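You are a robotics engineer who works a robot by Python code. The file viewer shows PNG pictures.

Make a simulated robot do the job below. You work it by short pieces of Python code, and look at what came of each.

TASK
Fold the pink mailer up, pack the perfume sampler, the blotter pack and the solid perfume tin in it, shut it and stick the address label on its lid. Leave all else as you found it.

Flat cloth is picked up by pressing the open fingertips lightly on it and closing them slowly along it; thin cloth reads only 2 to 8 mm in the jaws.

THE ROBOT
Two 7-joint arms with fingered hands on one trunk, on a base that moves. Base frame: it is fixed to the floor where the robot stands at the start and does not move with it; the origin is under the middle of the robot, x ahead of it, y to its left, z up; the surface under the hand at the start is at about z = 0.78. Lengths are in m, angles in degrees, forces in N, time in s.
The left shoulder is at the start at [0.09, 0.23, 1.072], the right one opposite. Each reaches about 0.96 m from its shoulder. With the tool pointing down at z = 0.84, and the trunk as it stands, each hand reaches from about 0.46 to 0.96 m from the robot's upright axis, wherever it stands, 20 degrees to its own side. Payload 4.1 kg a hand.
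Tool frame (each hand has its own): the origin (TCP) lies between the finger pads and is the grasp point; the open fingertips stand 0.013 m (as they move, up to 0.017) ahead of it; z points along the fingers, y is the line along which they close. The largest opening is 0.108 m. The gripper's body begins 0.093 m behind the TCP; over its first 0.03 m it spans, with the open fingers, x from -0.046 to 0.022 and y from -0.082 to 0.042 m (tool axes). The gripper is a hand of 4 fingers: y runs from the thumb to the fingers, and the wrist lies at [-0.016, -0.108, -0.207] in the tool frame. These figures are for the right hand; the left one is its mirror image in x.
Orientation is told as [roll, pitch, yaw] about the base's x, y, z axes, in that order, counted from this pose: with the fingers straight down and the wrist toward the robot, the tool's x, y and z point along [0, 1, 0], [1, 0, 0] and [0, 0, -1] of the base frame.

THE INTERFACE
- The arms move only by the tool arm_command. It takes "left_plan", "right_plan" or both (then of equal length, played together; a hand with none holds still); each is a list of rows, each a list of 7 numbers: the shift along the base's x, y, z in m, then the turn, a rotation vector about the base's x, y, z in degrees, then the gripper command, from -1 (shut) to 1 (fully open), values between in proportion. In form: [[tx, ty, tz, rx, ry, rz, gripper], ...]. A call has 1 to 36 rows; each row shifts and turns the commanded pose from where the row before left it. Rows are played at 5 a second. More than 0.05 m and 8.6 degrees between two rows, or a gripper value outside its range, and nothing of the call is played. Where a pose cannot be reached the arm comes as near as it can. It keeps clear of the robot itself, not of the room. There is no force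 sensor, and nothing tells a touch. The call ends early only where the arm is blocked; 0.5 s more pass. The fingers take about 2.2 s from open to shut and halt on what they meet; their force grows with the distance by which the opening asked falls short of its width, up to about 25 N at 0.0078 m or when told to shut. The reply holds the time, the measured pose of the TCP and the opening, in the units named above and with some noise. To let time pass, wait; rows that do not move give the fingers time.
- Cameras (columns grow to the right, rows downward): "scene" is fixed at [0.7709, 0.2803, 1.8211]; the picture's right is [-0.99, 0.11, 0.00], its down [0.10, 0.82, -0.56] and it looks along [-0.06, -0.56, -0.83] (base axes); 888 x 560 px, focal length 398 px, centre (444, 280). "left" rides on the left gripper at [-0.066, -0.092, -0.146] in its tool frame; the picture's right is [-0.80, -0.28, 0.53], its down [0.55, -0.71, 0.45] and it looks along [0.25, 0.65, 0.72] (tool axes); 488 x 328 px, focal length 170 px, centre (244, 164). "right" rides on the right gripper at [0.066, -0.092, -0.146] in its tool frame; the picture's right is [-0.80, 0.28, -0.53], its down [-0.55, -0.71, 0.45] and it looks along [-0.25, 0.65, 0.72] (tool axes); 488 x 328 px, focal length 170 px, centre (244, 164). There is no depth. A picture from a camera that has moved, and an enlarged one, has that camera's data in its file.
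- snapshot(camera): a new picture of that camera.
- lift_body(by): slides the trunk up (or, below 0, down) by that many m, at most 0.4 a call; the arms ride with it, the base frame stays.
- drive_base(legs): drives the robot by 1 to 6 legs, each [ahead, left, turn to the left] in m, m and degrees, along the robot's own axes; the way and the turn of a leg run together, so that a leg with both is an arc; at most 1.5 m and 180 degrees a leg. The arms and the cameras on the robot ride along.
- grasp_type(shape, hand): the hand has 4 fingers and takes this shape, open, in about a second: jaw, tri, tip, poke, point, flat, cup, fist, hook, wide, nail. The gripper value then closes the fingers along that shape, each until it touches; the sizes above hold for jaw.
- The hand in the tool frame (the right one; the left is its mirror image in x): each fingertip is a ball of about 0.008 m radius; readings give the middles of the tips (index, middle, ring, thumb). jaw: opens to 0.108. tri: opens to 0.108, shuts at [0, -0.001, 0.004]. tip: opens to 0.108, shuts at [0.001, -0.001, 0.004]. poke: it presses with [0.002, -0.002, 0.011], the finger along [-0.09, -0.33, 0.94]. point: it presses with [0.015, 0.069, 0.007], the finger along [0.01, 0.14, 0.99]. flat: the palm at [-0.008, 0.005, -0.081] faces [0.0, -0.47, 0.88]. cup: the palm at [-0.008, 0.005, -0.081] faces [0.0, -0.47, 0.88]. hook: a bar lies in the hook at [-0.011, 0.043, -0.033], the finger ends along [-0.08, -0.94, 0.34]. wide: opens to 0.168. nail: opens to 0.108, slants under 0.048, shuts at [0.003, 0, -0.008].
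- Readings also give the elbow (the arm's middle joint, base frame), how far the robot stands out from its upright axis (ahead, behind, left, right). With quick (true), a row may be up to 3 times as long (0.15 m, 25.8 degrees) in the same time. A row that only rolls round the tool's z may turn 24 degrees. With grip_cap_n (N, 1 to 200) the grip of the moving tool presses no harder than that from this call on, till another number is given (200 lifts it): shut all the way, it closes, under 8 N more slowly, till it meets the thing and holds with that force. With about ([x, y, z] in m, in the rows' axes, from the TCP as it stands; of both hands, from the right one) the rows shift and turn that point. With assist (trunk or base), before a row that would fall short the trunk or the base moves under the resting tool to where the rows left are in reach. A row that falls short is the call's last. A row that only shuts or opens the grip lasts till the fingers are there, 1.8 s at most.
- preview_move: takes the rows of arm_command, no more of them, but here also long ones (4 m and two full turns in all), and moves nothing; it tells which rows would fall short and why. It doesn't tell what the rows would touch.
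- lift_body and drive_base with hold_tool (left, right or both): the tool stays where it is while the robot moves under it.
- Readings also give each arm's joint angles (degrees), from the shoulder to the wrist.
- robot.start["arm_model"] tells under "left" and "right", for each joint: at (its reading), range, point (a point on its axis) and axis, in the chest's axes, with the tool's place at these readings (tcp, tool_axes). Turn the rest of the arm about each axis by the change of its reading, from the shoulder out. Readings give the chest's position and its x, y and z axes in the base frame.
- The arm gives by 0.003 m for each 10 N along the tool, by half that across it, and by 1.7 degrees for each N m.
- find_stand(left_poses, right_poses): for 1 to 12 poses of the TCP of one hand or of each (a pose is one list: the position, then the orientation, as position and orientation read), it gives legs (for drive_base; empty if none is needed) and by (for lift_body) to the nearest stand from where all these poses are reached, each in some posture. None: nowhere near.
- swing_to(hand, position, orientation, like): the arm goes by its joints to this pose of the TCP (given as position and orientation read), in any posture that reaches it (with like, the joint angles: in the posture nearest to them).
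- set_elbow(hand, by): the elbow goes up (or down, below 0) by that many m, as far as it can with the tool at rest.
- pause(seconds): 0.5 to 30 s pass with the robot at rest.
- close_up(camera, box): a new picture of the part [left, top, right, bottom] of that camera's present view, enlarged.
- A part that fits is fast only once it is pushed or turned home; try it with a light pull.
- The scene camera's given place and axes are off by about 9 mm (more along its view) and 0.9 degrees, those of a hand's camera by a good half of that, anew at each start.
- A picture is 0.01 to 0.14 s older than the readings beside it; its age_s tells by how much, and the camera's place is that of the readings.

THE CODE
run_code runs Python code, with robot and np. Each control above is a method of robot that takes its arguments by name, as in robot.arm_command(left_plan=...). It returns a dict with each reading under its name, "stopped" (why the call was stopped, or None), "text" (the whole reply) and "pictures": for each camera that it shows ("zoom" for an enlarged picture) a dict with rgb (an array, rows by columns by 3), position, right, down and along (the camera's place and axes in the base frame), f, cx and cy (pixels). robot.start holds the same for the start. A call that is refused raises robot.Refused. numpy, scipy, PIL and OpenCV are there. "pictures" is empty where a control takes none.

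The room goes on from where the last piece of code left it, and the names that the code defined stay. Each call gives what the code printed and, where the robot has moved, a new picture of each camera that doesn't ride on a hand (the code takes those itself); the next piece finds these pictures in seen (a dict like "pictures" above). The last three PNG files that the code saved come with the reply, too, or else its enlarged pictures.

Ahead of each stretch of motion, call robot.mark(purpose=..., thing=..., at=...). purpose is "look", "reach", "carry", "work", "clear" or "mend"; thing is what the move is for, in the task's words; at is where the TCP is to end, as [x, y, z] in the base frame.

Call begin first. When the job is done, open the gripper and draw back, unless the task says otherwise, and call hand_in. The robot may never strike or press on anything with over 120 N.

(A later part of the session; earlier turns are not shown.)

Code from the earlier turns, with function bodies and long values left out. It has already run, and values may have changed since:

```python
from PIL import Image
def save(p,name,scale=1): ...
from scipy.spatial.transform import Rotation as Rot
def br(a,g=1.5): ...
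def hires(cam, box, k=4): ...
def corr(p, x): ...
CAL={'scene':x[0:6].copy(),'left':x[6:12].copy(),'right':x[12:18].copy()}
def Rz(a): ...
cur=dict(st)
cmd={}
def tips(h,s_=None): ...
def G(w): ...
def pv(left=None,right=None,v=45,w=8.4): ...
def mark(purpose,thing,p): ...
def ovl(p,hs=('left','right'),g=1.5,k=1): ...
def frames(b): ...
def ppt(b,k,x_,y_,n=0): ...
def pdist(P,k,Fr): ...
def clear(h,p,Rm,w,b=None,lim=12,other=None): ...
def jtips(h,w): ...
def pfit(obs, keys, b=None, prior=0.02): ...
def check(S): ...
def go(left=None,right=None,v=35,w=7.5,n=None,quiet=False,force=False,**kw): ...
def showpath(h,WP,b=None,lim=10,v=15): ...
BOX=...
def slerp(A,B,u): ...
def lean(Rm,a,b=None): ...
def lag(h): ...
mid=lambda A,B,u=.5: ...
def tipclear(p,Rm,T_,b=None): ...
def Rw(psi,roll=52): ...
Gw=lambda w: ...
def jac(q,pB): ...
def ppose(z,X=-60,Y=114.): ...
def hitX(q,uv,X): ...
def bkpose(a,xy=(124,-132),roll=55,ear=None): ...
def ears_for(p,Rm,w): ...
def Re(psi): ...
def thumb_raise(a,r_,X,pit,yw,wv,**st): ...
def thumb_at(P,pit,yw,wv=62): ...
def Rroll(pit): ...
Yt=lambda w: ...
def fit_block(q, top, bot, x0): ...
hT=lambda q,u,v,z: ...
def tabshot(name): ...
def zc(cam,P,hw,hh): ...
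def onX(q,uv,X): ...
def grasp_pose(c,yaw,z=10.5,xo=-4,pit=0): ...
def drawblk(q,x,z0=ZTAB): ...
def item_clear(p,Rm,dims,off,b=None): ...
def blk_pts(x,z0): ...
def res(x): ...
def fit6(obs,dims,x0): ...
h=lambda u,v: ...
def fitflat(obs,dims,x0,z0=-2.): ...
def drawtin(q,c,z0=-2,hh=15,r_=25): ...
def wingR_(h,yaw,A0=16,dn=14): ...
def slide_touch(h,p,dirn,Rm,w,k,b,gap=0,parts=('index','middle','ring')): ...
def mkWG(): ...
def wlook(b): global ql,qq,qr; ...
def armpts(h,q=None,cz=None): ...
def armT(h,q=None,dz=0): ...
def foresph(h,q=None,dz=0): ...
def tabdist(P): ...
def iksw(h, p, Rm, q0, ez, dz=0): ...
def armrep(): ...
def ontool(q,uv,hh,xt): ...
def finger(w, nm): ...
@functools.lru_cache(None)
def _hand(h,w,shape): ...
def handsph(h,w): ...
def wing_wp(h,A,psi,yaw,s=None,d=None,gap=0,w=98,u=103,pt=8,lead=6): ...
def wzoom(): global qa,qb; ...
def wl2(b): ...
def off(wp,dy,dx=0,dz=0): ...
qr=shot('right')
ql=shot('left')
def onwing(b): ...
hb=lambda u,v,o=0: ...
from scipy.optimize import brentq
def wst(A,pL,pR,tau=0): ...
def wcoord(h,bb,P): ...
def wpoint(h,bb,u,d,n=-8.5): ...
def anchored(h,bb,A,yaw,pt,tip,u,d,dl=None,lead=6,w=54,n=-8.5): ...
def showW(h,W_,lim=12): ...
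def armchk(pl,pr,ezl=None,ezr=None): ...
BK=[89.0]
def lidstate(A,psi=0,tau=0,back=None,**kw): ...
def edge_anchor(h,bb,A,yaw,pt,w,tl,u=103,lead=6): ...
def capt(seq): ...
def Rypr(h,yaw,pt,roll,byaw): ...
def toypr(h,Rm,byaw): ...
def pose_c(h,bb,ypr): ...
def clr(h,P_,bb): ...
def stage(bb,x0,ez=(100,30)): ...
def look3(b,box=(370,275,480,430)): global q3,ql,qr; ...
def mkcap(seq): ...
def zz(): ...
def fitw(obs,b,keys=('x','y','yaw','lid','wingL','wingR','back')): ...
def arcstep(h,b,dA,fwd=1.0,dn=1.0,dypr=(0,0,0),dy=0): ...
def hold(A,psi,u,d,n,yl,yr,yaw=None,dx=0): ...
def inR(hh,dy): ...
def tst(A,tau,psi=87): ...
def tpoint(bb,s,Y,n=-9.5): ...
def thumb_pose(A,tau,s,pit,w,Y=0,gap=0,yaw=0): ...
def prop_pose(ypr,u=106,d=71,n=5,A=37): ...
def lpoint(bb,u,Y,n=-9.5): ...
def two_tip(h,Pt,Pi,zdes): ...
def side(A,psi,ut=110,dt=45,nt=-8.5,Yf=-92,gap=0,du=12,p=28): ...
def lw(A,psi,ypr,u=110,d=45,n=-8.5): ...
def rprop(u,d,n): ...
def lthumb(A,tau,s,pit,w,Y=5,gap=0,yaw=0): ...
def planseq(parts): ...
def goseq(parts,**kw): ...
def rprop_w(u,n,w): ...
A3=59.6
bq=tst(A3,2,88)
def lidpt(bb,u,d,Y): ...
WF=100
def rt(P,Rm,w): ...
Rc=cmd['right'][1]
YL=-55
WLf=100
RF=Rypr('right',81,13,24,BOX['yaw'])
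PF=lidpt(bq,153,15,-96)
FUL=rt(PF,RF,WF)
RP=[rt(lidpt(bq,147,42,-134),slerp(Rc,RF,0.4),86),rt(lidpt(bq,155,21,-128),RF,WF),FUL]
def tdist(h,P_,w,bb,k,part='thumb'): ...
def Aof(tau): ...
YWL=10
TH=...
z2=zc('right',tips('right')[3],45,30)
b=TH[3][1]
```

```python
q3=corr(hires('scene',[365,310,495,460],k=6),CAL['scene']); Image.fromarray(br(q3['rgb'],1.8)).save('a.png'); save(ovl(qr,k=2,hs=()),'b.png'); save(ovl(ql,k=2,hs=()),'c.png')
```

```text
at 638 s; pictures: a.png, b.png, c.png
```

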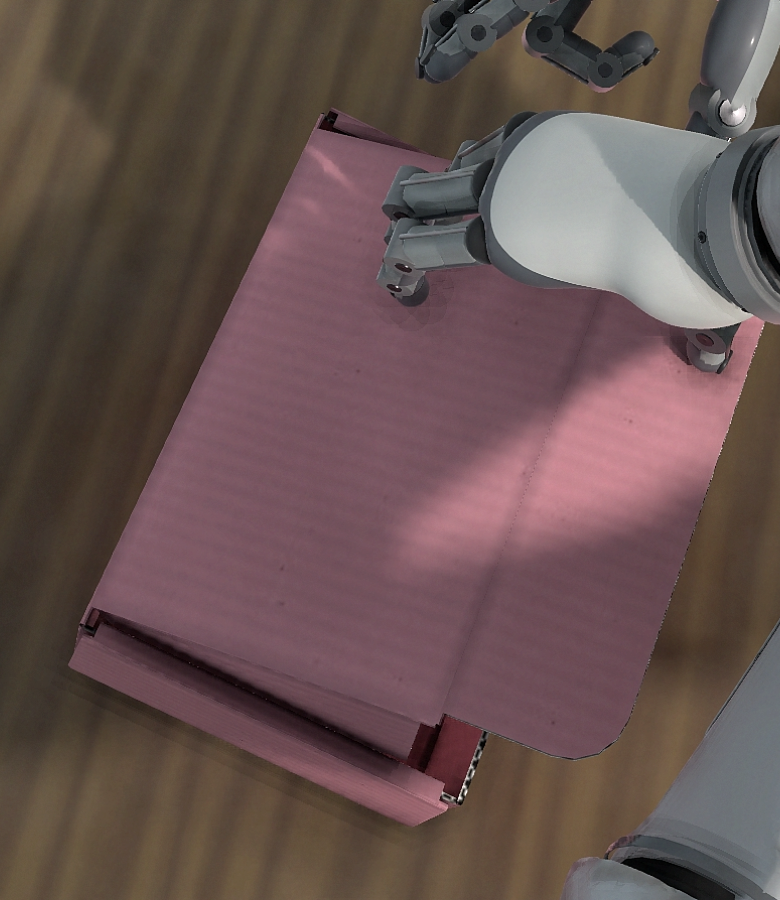

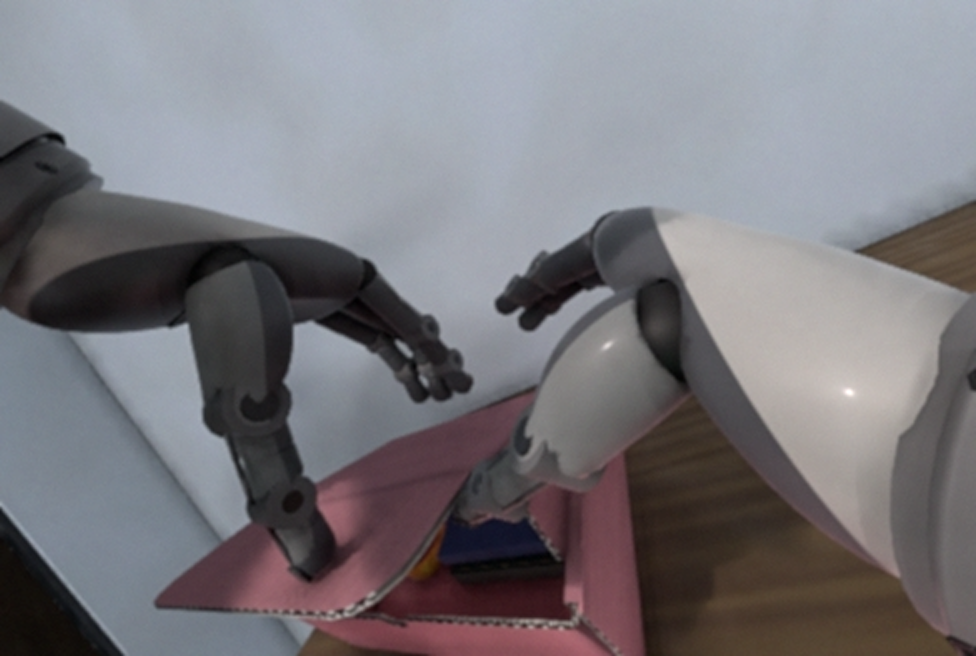

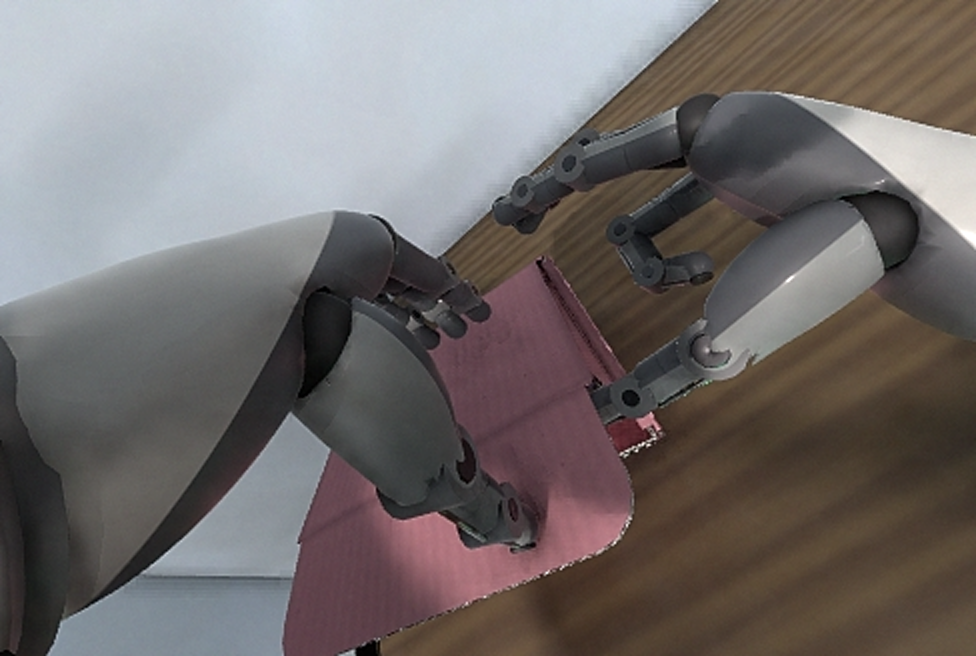

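```python
obs=[(qr,'front',(-147,-118),h(578,622)),(qr,'wingR',(268.2,-171.2),h(560,560)),
(ql,'lid',(297,-110),h(588,385)),(ql,'front',(-147,-118),h(662,435)),(ql,'lid',(297,110),h(299,543)),(ql,'back',(147.5,-118),h(541,259)),
(q3,'lid',(297,110),(436,727)),(q3,'front',(-147,118),(459,803)),(q3,'back',(147.5,118),(82,622)),(q3,'back',(147.5,-118),(323,116)),(q3,'base',(76,120.5),(69,665)),(q3,'base',(-76,120.5),(414,826)),(q3,'tuck',(361.6,83),(632,722))]
bt=pfit(obs,['x','y','z','yaw','rx','ry','lid','tuck'],dict(b,tuck=5,lid=75,ry=-15,z=15),prior=0.002)
print('A',bt['lid']+bt['back']-90); look3(bt,(365,310,495,460))
print([np.round(ppt(bt,'base',x_,y_)).tolist() for x_,y_ in((76,120),(76,-120),(-76,120),(-76,-120))])
F_=frames(bt)['tuck']; print([np.round((P-F_[1])@F_[0]-[297,0,0]).tolist() for P in (tips('left')[3],tips('right')[3],tips('left')[0])])
```

```text
{'x': 72.2, 'y': 55.1, 'z': 19.6, 'yaw': -10.1, 'rx': -0.4, 'ry': -15.7, 'lid': 66.4, 'tuck': 14.8} res mm [1.5 4.7 4.2 3.7 1.9 2.7 0.5 1.7 1.8 1.4 3.5 2.3 1.2]
A 60.41477419906067
[[165.0, 160.0, 38.0], [123.0, -76.0, 39.0], [21.0, 186.0, -3.0], [-21.0, -50.0, -2.0]]
[[46.0, -56.0, -11.0], [11.0, -101.0, 12.0], [-69.0, -70.0, -16.0]]
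at 638 s; pictures: a.png, b.png
```

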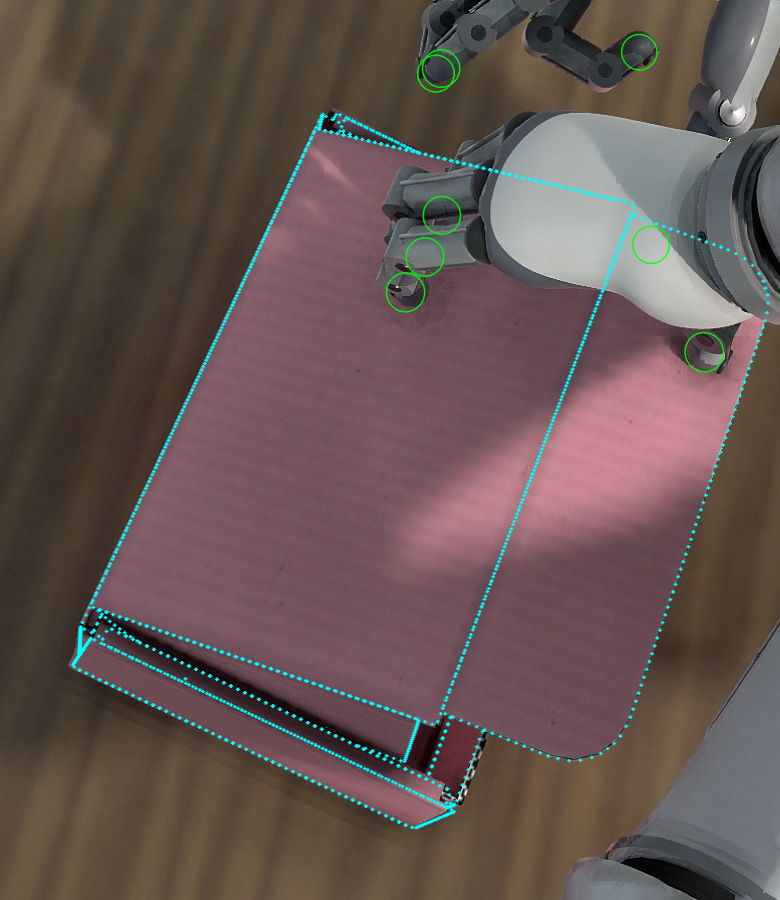

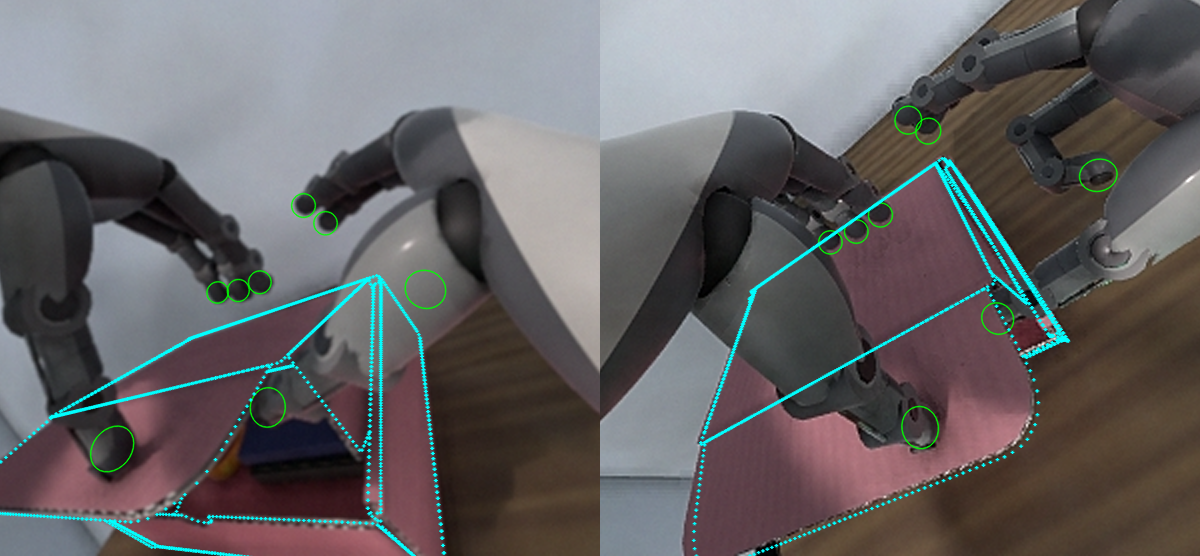

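```python
C0=ppt(bt,'lid',297,0); print('crease',np.round(C0)); zb=ppt(tst(60,0),'base',-76,0)[2]
def gst(ry,A,tau,C=None,yaw=None):
    bb=dict(bt,rx=0,ry=ry,lid=A+90-bt['back'],tuck=tau,wingL=88,wingR=88); 
    if yaw is not None: bb['yaw']=yaw
    C=C0 if C is None else C; d=C-ppt(bb,'lid',297,0); bb['x']+=d[0]; bb['y']+=d[1]; bb['z']+=zb-ppt(bb,'base',-76,0)[2]; return bb
def corner(bb,s,w,Y=-56,gap=0,tg=0):
    # left thumb on the flap, middle fingertip on the lid
    t=jtips('left',w); Pt=tpoint(bb,s,Y,-9.5-tg); L=t[1]-t[3]; ey=frames(bb)['lid'][0][:,1]
    f=lambda u:np.linalg.norm(lpoint(bb,u,Y,-9.5-gap)-Pt)-np.hypot(L[1],L[2]); u=brentq(f,0,149); v=lpoint(bb,u,Y,-9.5-gap)-Pt
    Rm=Rot.align_vectors([ey,v/np.linalg.norm(v)],[[1,0,0.],np.r_[0,L[1:]]/np.hypot(L[1],L[2])])[0].as_matrix()
    return (Pt-Rm@t[3],Rm,G(w)),u
def fulc(bb,sf,Y,Rm=None):
    Rm=RF if Rm is None else Rm; n=frames(bb)['tuck'][0][:,2]; P=tpoint(bb,sf,Y,16)
    for it in range(8): P=P-n*(tdist('right',rt(P,Rm,WF),WF,bb,'tuck')+0.5)
    return rt(P,Rm,WF)
print('now',np.round(cmd['left'][0]),np.round(cmd['right'][0]),np.round(frames(bt)['tuck'][0].T@RF[:,2],2))
RF2=Rypr('right',80,11,24,-10.1)
SS=[(gst(-15.7,60.4,15),46,10.5,-100,0),(gst(-8,60,23),47,10.5,-97,.4),(gst(0,59.5,32),48,11,-95,.8),(gst(0,58,50),50,15,-95,1),(gst(0,56.5,68),51,22,-95,1)]
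KL,KR=[],[]
for bb,s_,sf,Y,f_ in SS:
    pl,u=corner(bb,s_,100); pr=fulc(bb,sf,Y,slerp(RF,RF2,f_)); KL.append(pl); KR.append(pr)
    print(np.round(pl[0]),'u',round(u),'pitch',round(float(np.degrees(np.arcsin(-pl[1][2,1]))),1),np.round(pr[0]),clear('left',pl[0],pl[1],100,bb,10,other=(pr[0],pr[1],100)),'|',clear('right',pr[0],pr[1],100,bb,10), np.round([bb['x'],bb['y'],bb['z']],1))
print(armchk(KL[-1],KR[-1])); pv(left=KL,right=KR,v=6,w=3)
```

```text
crease [-10.  71. 145.]
now [ -9.  10. 158.] [  8. -47. 163.] [-0.29  0.93  0.22]
[-11.   7. 150.] u 82 pitch 7.3 [  7. -45. 167.] index/lid 0, thumb/tuck 0, index/OTHER index 32 | thumb/lid 5, thumb/tuck -0 [72.4 56.  20.6]
[-13.   8. 146.] u 83 pitch 11.9 [  9. -40. 164.] index/lid 0, thumb/tuck 1, index/OTHER index 25 | thumb/lid 5, thumb/tuck -0 [54.5 59.1 10.6]
[-15.   8. 140.] u 84 pitch 16.4 [ 10. -36. 161.] index/lid 0, thumb/tuck 1, index/OTHER index 19 | thumb/lid 6, thumb/tuck -0, thumb/wingR 9 [34.3 62.7  0. ]
[-16.   8. 135.] u 82 pitch 10.2 [ 10. -35. 160.] index/lid 0, thumb/tuck 1, index/OTHER index 22 | thumb/lid 7, thumb/tuck -0, thumb/wingR 7 [32.3 63.1  0. ]
[-12.   8. 128.] u 76 pitch 5.3 [ 10. -35. 158.] index/lid 0, thumb/tuck 1, index/OTHER index 22 | thumb/tuck -0, thumb/wingR 6 [30.2 63.4  0. ]
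qR [3, 29, -38, 118, -34, -12, 122] qL [81, 42, -89, 133, 45, -83, 103] table 263 32 each other 233
11 rows: every row is in reach
left fingertips at the last pose, as now bent (base frame): [[0.737, -0.124, 0.904], [0.747, -0.108, 0.904], [0.756, -0.092, 0.908], [0.644, -0.055, 0.917]]
right fingertips at the last pose, as now bent (base frame): [[0.744, -0.157, 0.973], [0.747, -0.164, 0.956], [0.663, -0.188, 0.926], [0.659, -0.107, 0.913]]
at 638 s; pictures: scene
```

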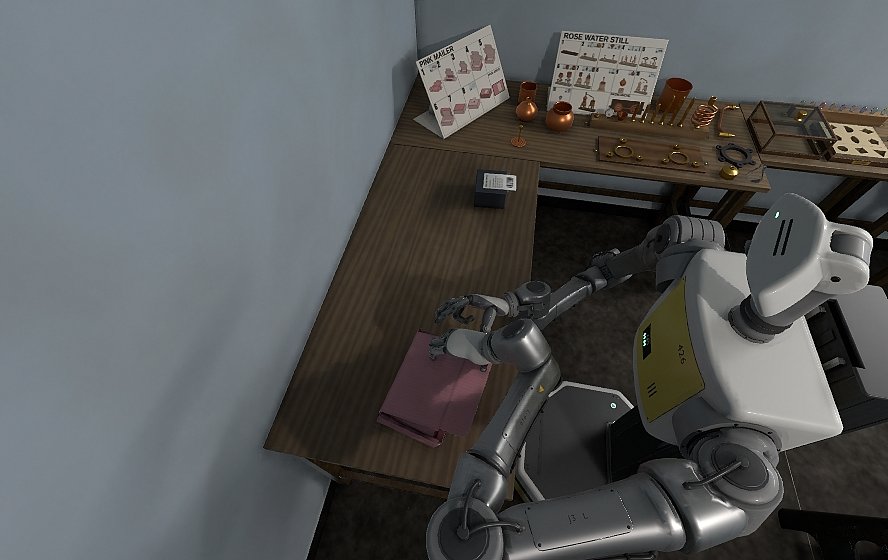

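```python
RF2=Rypr('right',76,12,24,-10.1); KR=[]
for bb,s_,sf,Y,f_ in SS: KR.append(off(fulc(bb,sf,Y,slerp(RF,RF2,f_)),-0.5,0,-3))
mark('mend','pink mailer',KL[2][0])
go(left=KL[:3],right=KR[:3],v=4,w=2.5)
b=SS[2][0]; look3(b,(365,310,495,460)); armrep(); print(np.round(1000*np.array(cur['right_fingertips'])).tolist(),np.round(1000*np.array(cur['left_fingertips'])).tolist())
```

```text
left t=640.1 pos [-14.7   6.3 144.4] err [-0.2 -1.7  4.5] [-0.2  0.1 -0.6] w 0.099 q [82, 42, -82, 129, 63, -82, 95]
right t=640.1 pos [  8.2 -39.3 158.1] err [-0.5 -0.4  0.7] [-0.1  0.2  0.1] w 0.0989 q [3, 29, -40, 120, -42, -19, 128]
elbows [-78. 372. 406.] [-403. -408.   48.] table 307 36 each other 236
[[9.0, 58.0, 4.0], [-9.0, 57.0, 4.0], [-27.0, -8.0, -60.0], [-8.0, -59.0, 1.0]] [[-9.0, 57.0, 4.0], [10.0, 58.0, 4.0], [28.0, 58.0, -0.0], [7.0, -57.0, 2.0]]
at 640 s; pictures: scene, a.png, b.png
```

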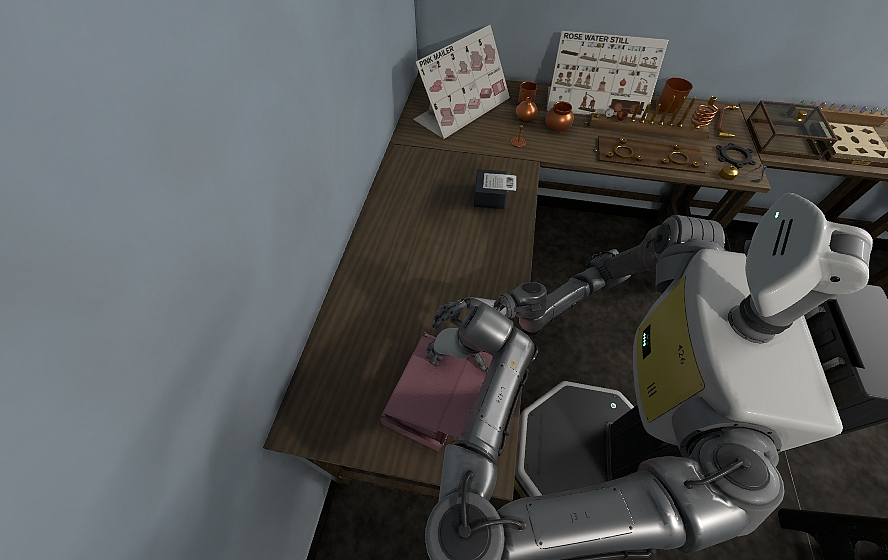

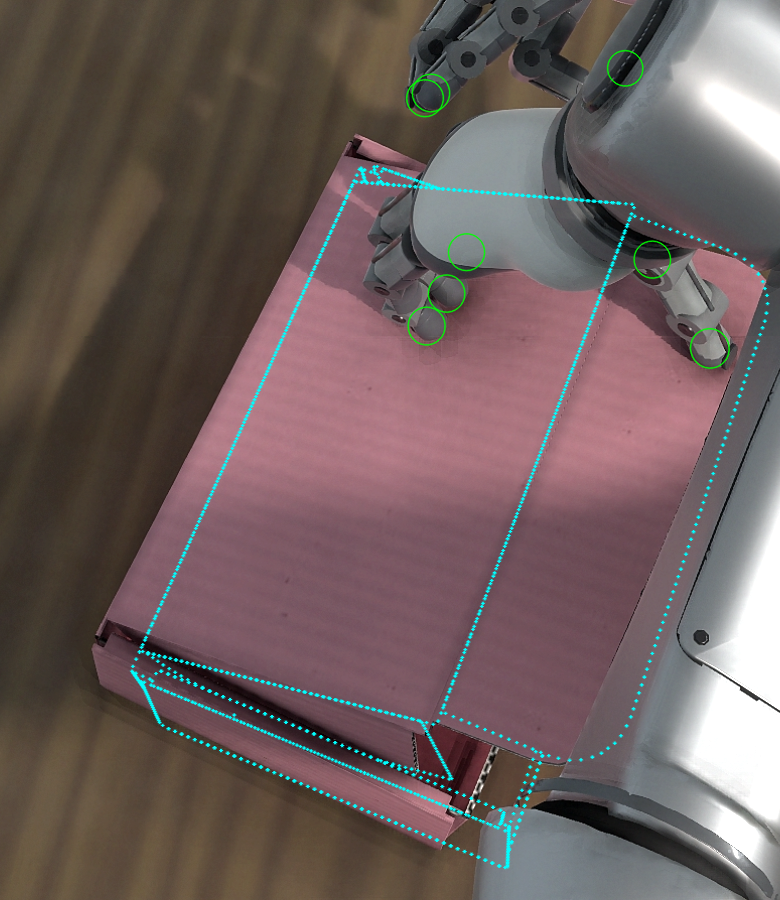

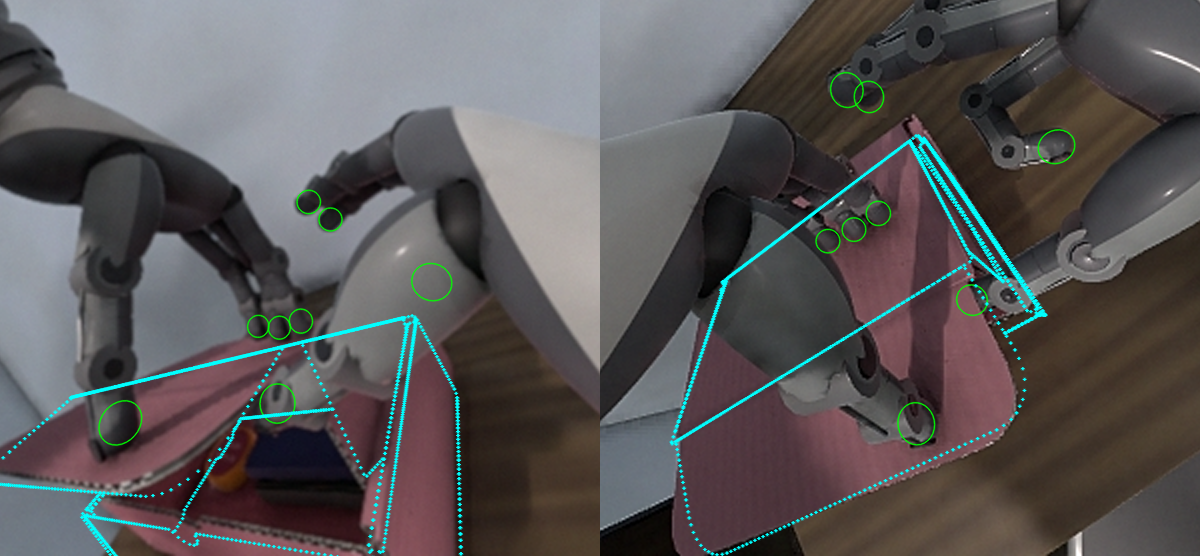

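```python
Image.fromarray(br(q3['rgb'],1.8)).save('a.png'); save(ovl(qr,k=2,hs=()),'b.png'); save(ovl(ql,k=2,hs=()),'c.png')
```

```text
at 640 s; pictures: a.png, b.png, c.png
```

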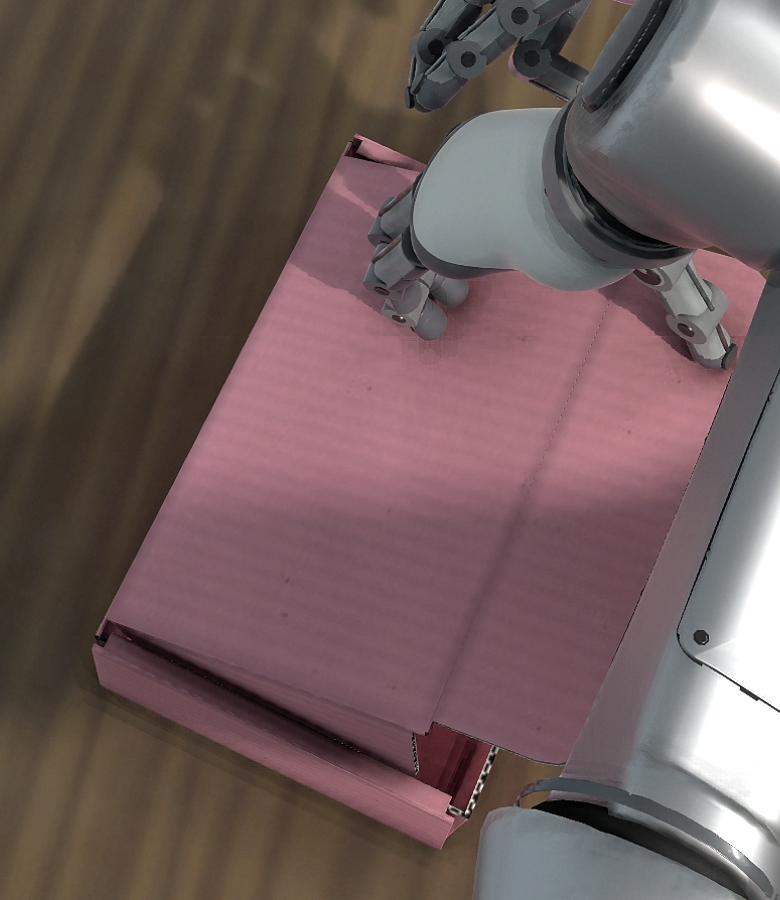

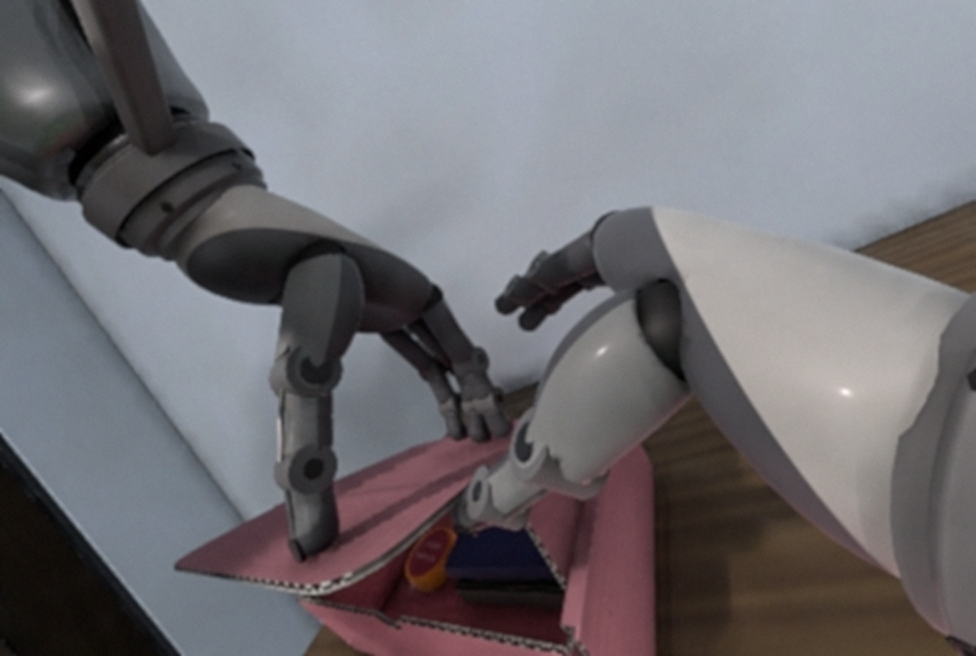

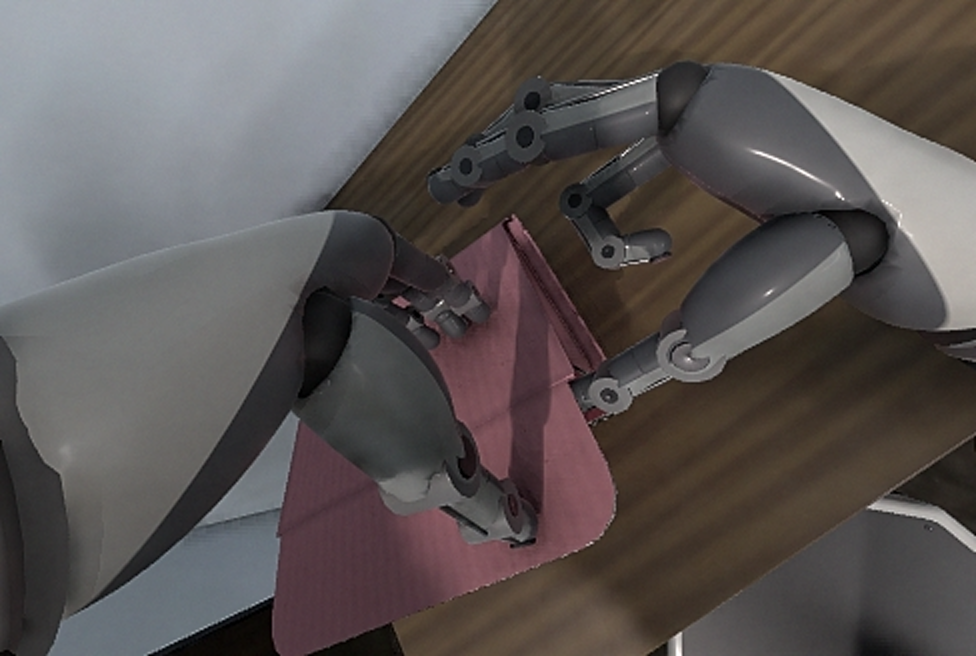

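```python
obs=[(qr,'front',(-147,-118),h(571,648)),(qr,'wingR',(268.2,-171.2),h(564,587)),(qr,'front',(-147,118),h(302,600)),(qr,'tuck',(358,94),h(177,567)),
(ql,'lid',(297,-110),h(573,378)),(ql,'lid',(297,110),h(277,535)),(ql,'back',(147.5,-118),h(508,219)),
(q3,'lid',(297,110),(428,734)),(q3,'front',(-147,118),(467,817)),(q3,'back',(147.5,118),(97,636)),(q3,'back',(147.5,-118),(349,143)),(q3,'base',(76,120.5),(100,685)),(q3,'base',(-76,120.5),(441,849)),(q3,'wingL',(268.2,171.2),(416,773))]
bt=pfit(obs,['x','y','z','yaw','rx','ry','lid','tuck'],dict(bt,tuck=22,ry=-7,z=9),prior=0.002)
print('A',bt['lid']+bt['back']-90); look3(bt,(365,310,495,460))
print([np.round(ppt(bt,'base',x_,y_)).tolist() for x_,y_ in((76,120),(76,-120),(-76,120),(-76,-120))], np.round(ppt(bt,'lid',297,0)))
def onflap(bb):
    F_=frames(bb)['tuck']; L_=frames(bb)['lid']
    print('flap: left thumb, right thumb',[np.round((P-F_[1])@F_[0]-[297,0,0],1).tolist() for P in (tips('left')[3],tips('right')[3])],'lid: fingers',[np.round((P-L_[1])@L_[0]-[147.5,0,0],1).tolist() for P in tips('left')[:3]])
onflap(bt)
```

```text
{'x': 54.4, 'y': 59.6, 'z': 8.0, 'yaw': -12.5, 'rx': -0.1, 'ry': -8.6, 'lid': 68.1, 'tuck': 8.6} res mm [2.5 6.4 2.7 3.8 2.6 5.2 1.4 1.5 2.5 0.7 2.5 4.4 1.9 3.2]
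A 62.04109968003581
[[154.0, 160.0, 17.0], [102.0, -74.0, 18.0], [7.0, 193.0, -5.0], [-45.0, -41.0, -5.0]] [-13.  75. 139.]
flap: left thumb, right thumb [[45.4, -62.3, -11.4], [3.0, -101.2, 12.0]] lid: fingers [[81.7, -74.8, -8.8], [81.1, -55.1, -8.0], [81.8, -37.4, -12.6]]
at 640 s; pictures: a.png, b.png
```

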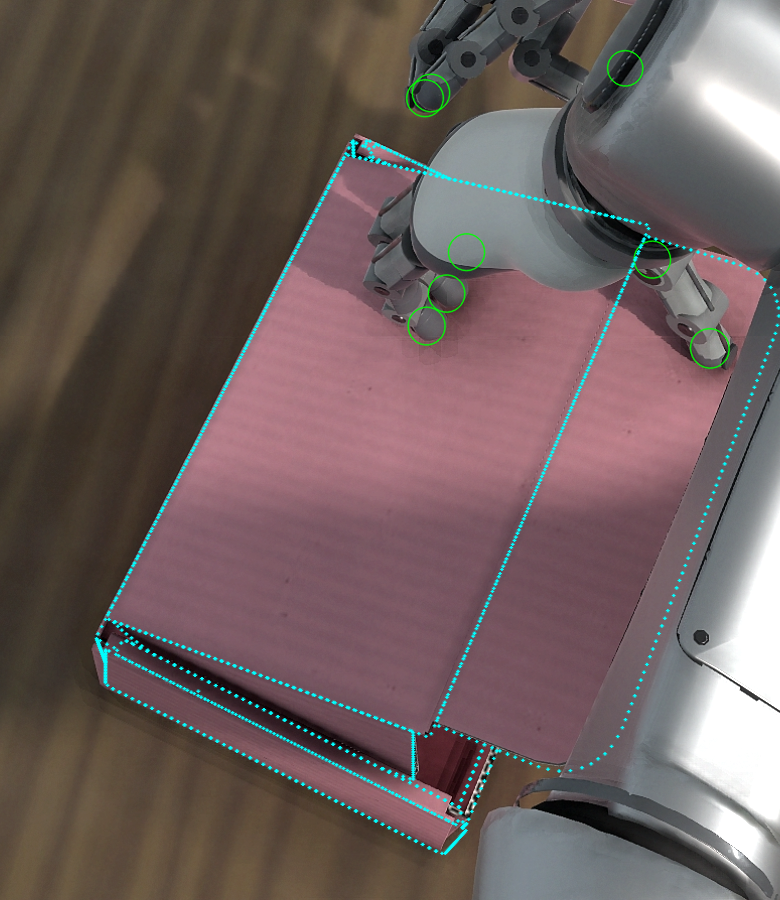

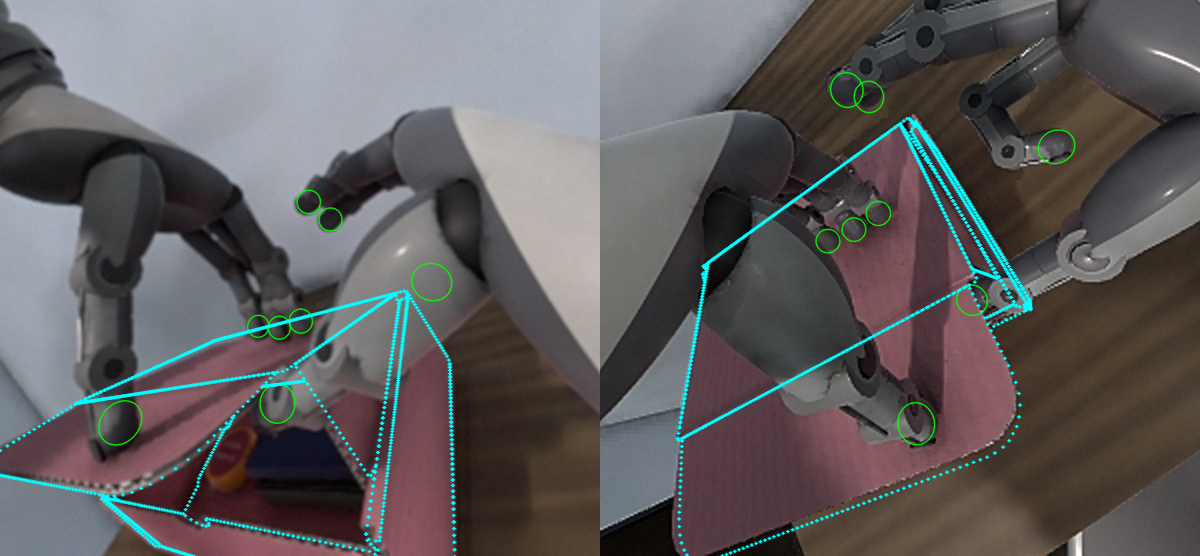

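```python
C0=ppt(bt,'lid',297,0)
b0=dict(bt,tuck=11); pl0,_=corner(b0,45.5,100,Y=-62); pr0=fulc(b0,3.5,-101,cmd['right'][1])
oL=cmd['left'][0]-pl0[0]; oR=cmd['right'][0]-pr0[0]; print(np.round(oL,1),np.round(oR,1),np.degrees(Rot.from_matrix(cmd['left'][1]@pl0[1].T).as_rotvec()).round(1))
RF2=Rypr('right',80,11,24,bt['yaw'])
SS=[(gst(-4,61.5,22),46.5,5.5,-99,.5,1),(gst(0,61,35),47.5,8.5,-97,1,2)]
KL,KR=[],[]
for bb,s_,sf,Y,f_,ex in SS:
    pl,u=corner(bb,s_,100,Y=-62); pr=fulc(bb,sf,Y,slerp(cmd['right'][1],RF2,f_))
    pl=(pl[0]+oL*[0.5,0.5,1],pl[1],pl[2]); pr=(pr[0]+oR*[0.5,0.5,1]+[0,0,ex],pr[1],pr[2]); KL.append(pl); KR.append(pr)
    print(np.round(pl[0]),'u',round(u),np.round(pr[0]),clear('left',pl[0],pl[1],100,bb,10,other=(pr[0],pr[1],100)),'|',clear('right',pr[0],pr[1],100,bb,10))
print(np.round(cmd['left'][0]),np.round(cmd['right'][0]),armchk(KL[-1],KR[-1]))
mark('work','pink mailer tuck flap',KL[-1][0])
go(left=KL,right=KR,v=2.5,w=2)
b=SS[-1][0]; look3(b,(365,310,495,460)); armrep(); print(np.round(1000*np.array(cur['right_fingertips'])).tolist(),np.round(1000*np.array(cur['left_fingertips'])).tolist()); onflap(b)
```

```text
[ 1.7  2.5 -3.3] [ 1.9  1.3 -3.5] [0.5 1.9 2.5]
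[-18.   7. 138.] u 83 [  7. -37. 162.] index/lid -2, thumb/tuck -3, index/OTHER index 20 | thumb/lid -0, thumb/tuck 0, thumb/wingR 5
[-20.   8. 132.] u 83 [  6. -34. 158.] index/lid -2, thumb/tuck -3, index/OTHER index 19 | thumb/lid 2, thumb/tuck -0, thumb/wingR 5
[-15.   8. 140.] [  9. -39. 157.] qR [3, 29, -38, 118, -44, -14, 130] qL [83, 42, -86, 130, 58, -80, 97] table 288 27 each other 234
left t=641.7 pos [-18.7   6.8 137.4] err [ 1.  -0.9  5.5] [-0.1  0.3 -0.5] w 0.0989 q [82, 42, -84, 130, 58, -81, 95]
right t=641.7 pos [  6.1 -36.1 157.7] err [-0.3 -2.4 -0.2] [-0.2 -0.2  0.2] w 0.101 q [3, 28, -38, 118, -44, -14, 130]
elbows [-76. 377. 401.] [-406. -406.   49.] table 295 28 each other 239
[[9.0, 58.0, 4.0], [-9.0, 57.0, 4.0], [-27.0, -8.0, -60.0], [-7.0, -58.0, 3.0]] [[-9.0, 57.0, 4.0], [10.0, 58.0, 3.0], [28.0, 58.0, -0.0], [8.0, -59.0, 2.0]]
flap: left thumb, right thumb [[47.6, -59.6, -12.7], [9.1, -98.4, 13.3]] lid: fingers [[83.5, -77.3, -11.4], [82.8, -58.6, -12.2], [83.0, -40.0, -15.9]]
at 642 s; pictures: scene, a.png, b.png
```

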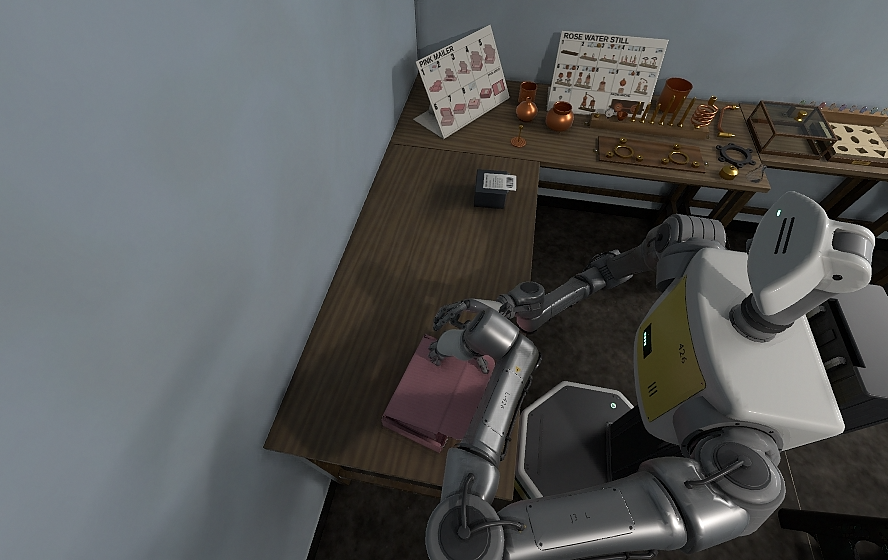

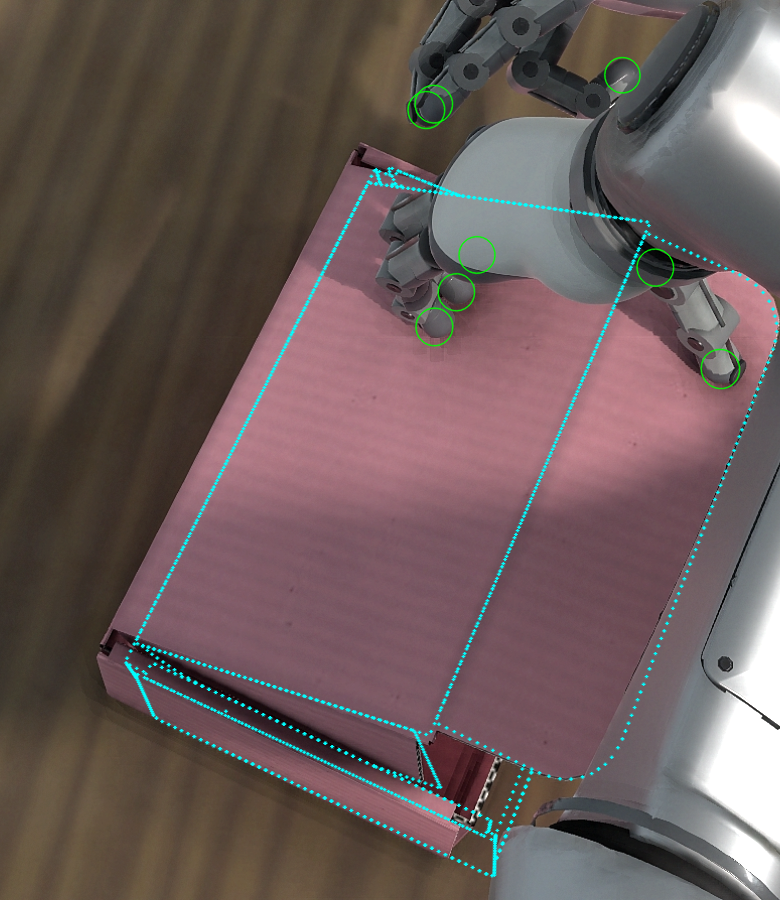

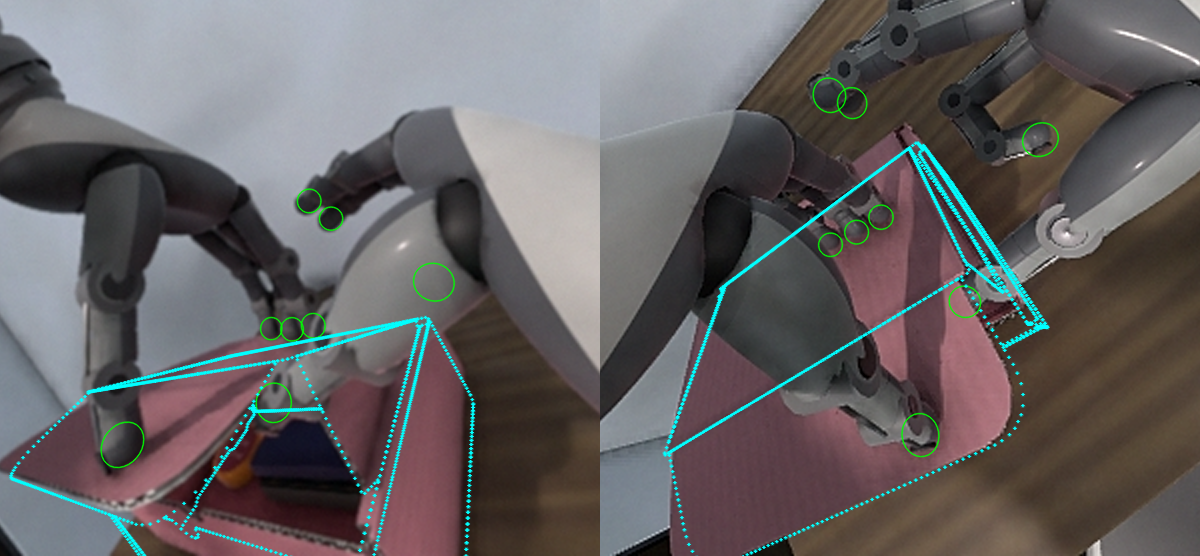

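```python
def raw3(): Image.fromarray(br(q3['rgb'],1.8)).save('a.png'); save(ovl(qr,k=2,hs=()),'b.png'); save(ovl(ql,k=2,hs=()),'c.png')
raw3()
```

```text
at 642 s; pictures: a.png, b.png, c.png
```

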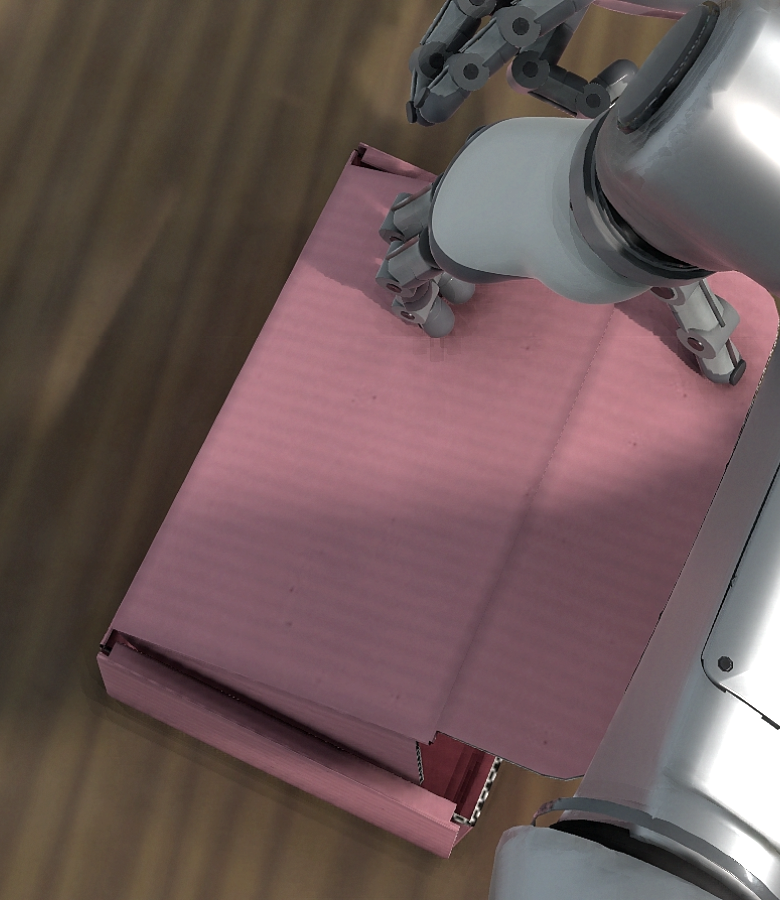

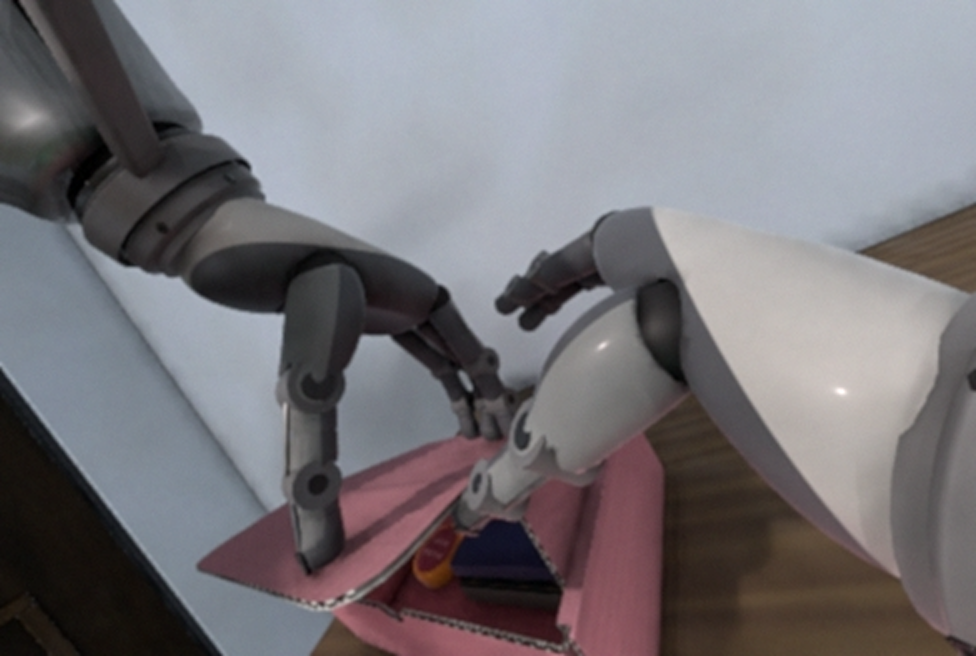

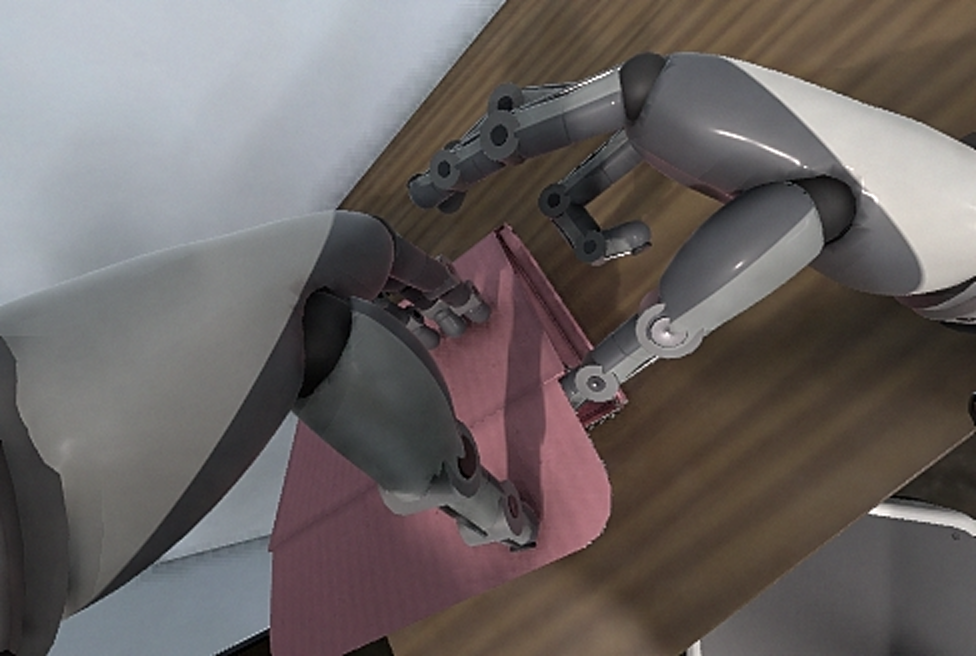

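```python
obs=[(qr,'front',(-147,-118),h(567,646)),(qr,'wingR',(268.2,-171.2),h(563,585)),(qr,'tuck',(358,94),h(198,567)),(qr,'tuck',(361.6,-83),h(313,606)),
(ql,'lid',(297,-110),h(566,372)),(ql,'lid',(297,110),h(269,550)),(ql,'back',(147.5,-118),h(501,229)),(ql,'front',(-147,-118),h(626,402)),
(q3,'lid',(297,110),(431,743)),(q3,'front',(-147,118),(471,825)),(q3,'back',(147.5,118),(101,645)),(q3,'back',(147.5,-118),(355,151)),(q3,'base',(76,120.5),(108,695)),(q3,'base',(-76,120.5),(448,857)),(q3,'wingL',(268.2,171.2),(421,782))]
bt=pfit(obs,['x','y','z','yaw','rx','ry','lid','tuck'],dict(bt,tuck=22,ry=-7,z=9),prior=0.002)
print('A',bt['lid']+bt['back']-90); look3(bt,(365,310,495,460))
print([np.round(ppt(bt,'base',x_,y_)).tolist() for x_,y_ in((76,120),(76,-120),(-76,120),(-76,-120))], np.round(ppt(bt,'lid',297,0))); onflap(bt)
z2=zc('right',tips('right')[3],45,30); z1=zc('left',tips('right')[3],36,24); Image.fromarray(np.hstack([br(z2['rgb'],2.0),br(z1['rgb'],2.0)])).save('d.png')
```

```text
{'x': 51.1, 'y': 61.9, 'z': 8.3, 'yaw': -12.3, 'rx': -0.3, 'ry': -7.0, 'lid': 69.2, 'tuck': 14.5} res mm [1.7 6.5 5.2 1.7 2.6 6.4 4.  6.9 0.8 1.5 1.  2.5 3.8 1.1 2.8]
A 63.15809660380745
[[150.0, 163.0, 15.0], [99.0, -71.0, 17.0], [3.0, 195.0, -3.0], [-48.0, -39.0, -2.0]] [-14.  77. 138.]
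flap: left thumb, right thumb [[48.5, -61.3, -6.7], [5.7, -100.2, 11.6]] lid: fingers [[82.8, -79.3, -4.2], [81.9, -60.6, -5.0], [81.5, -42.0, -8.8]]
at 642 s; pictures: a.png, b.png, d.png
```

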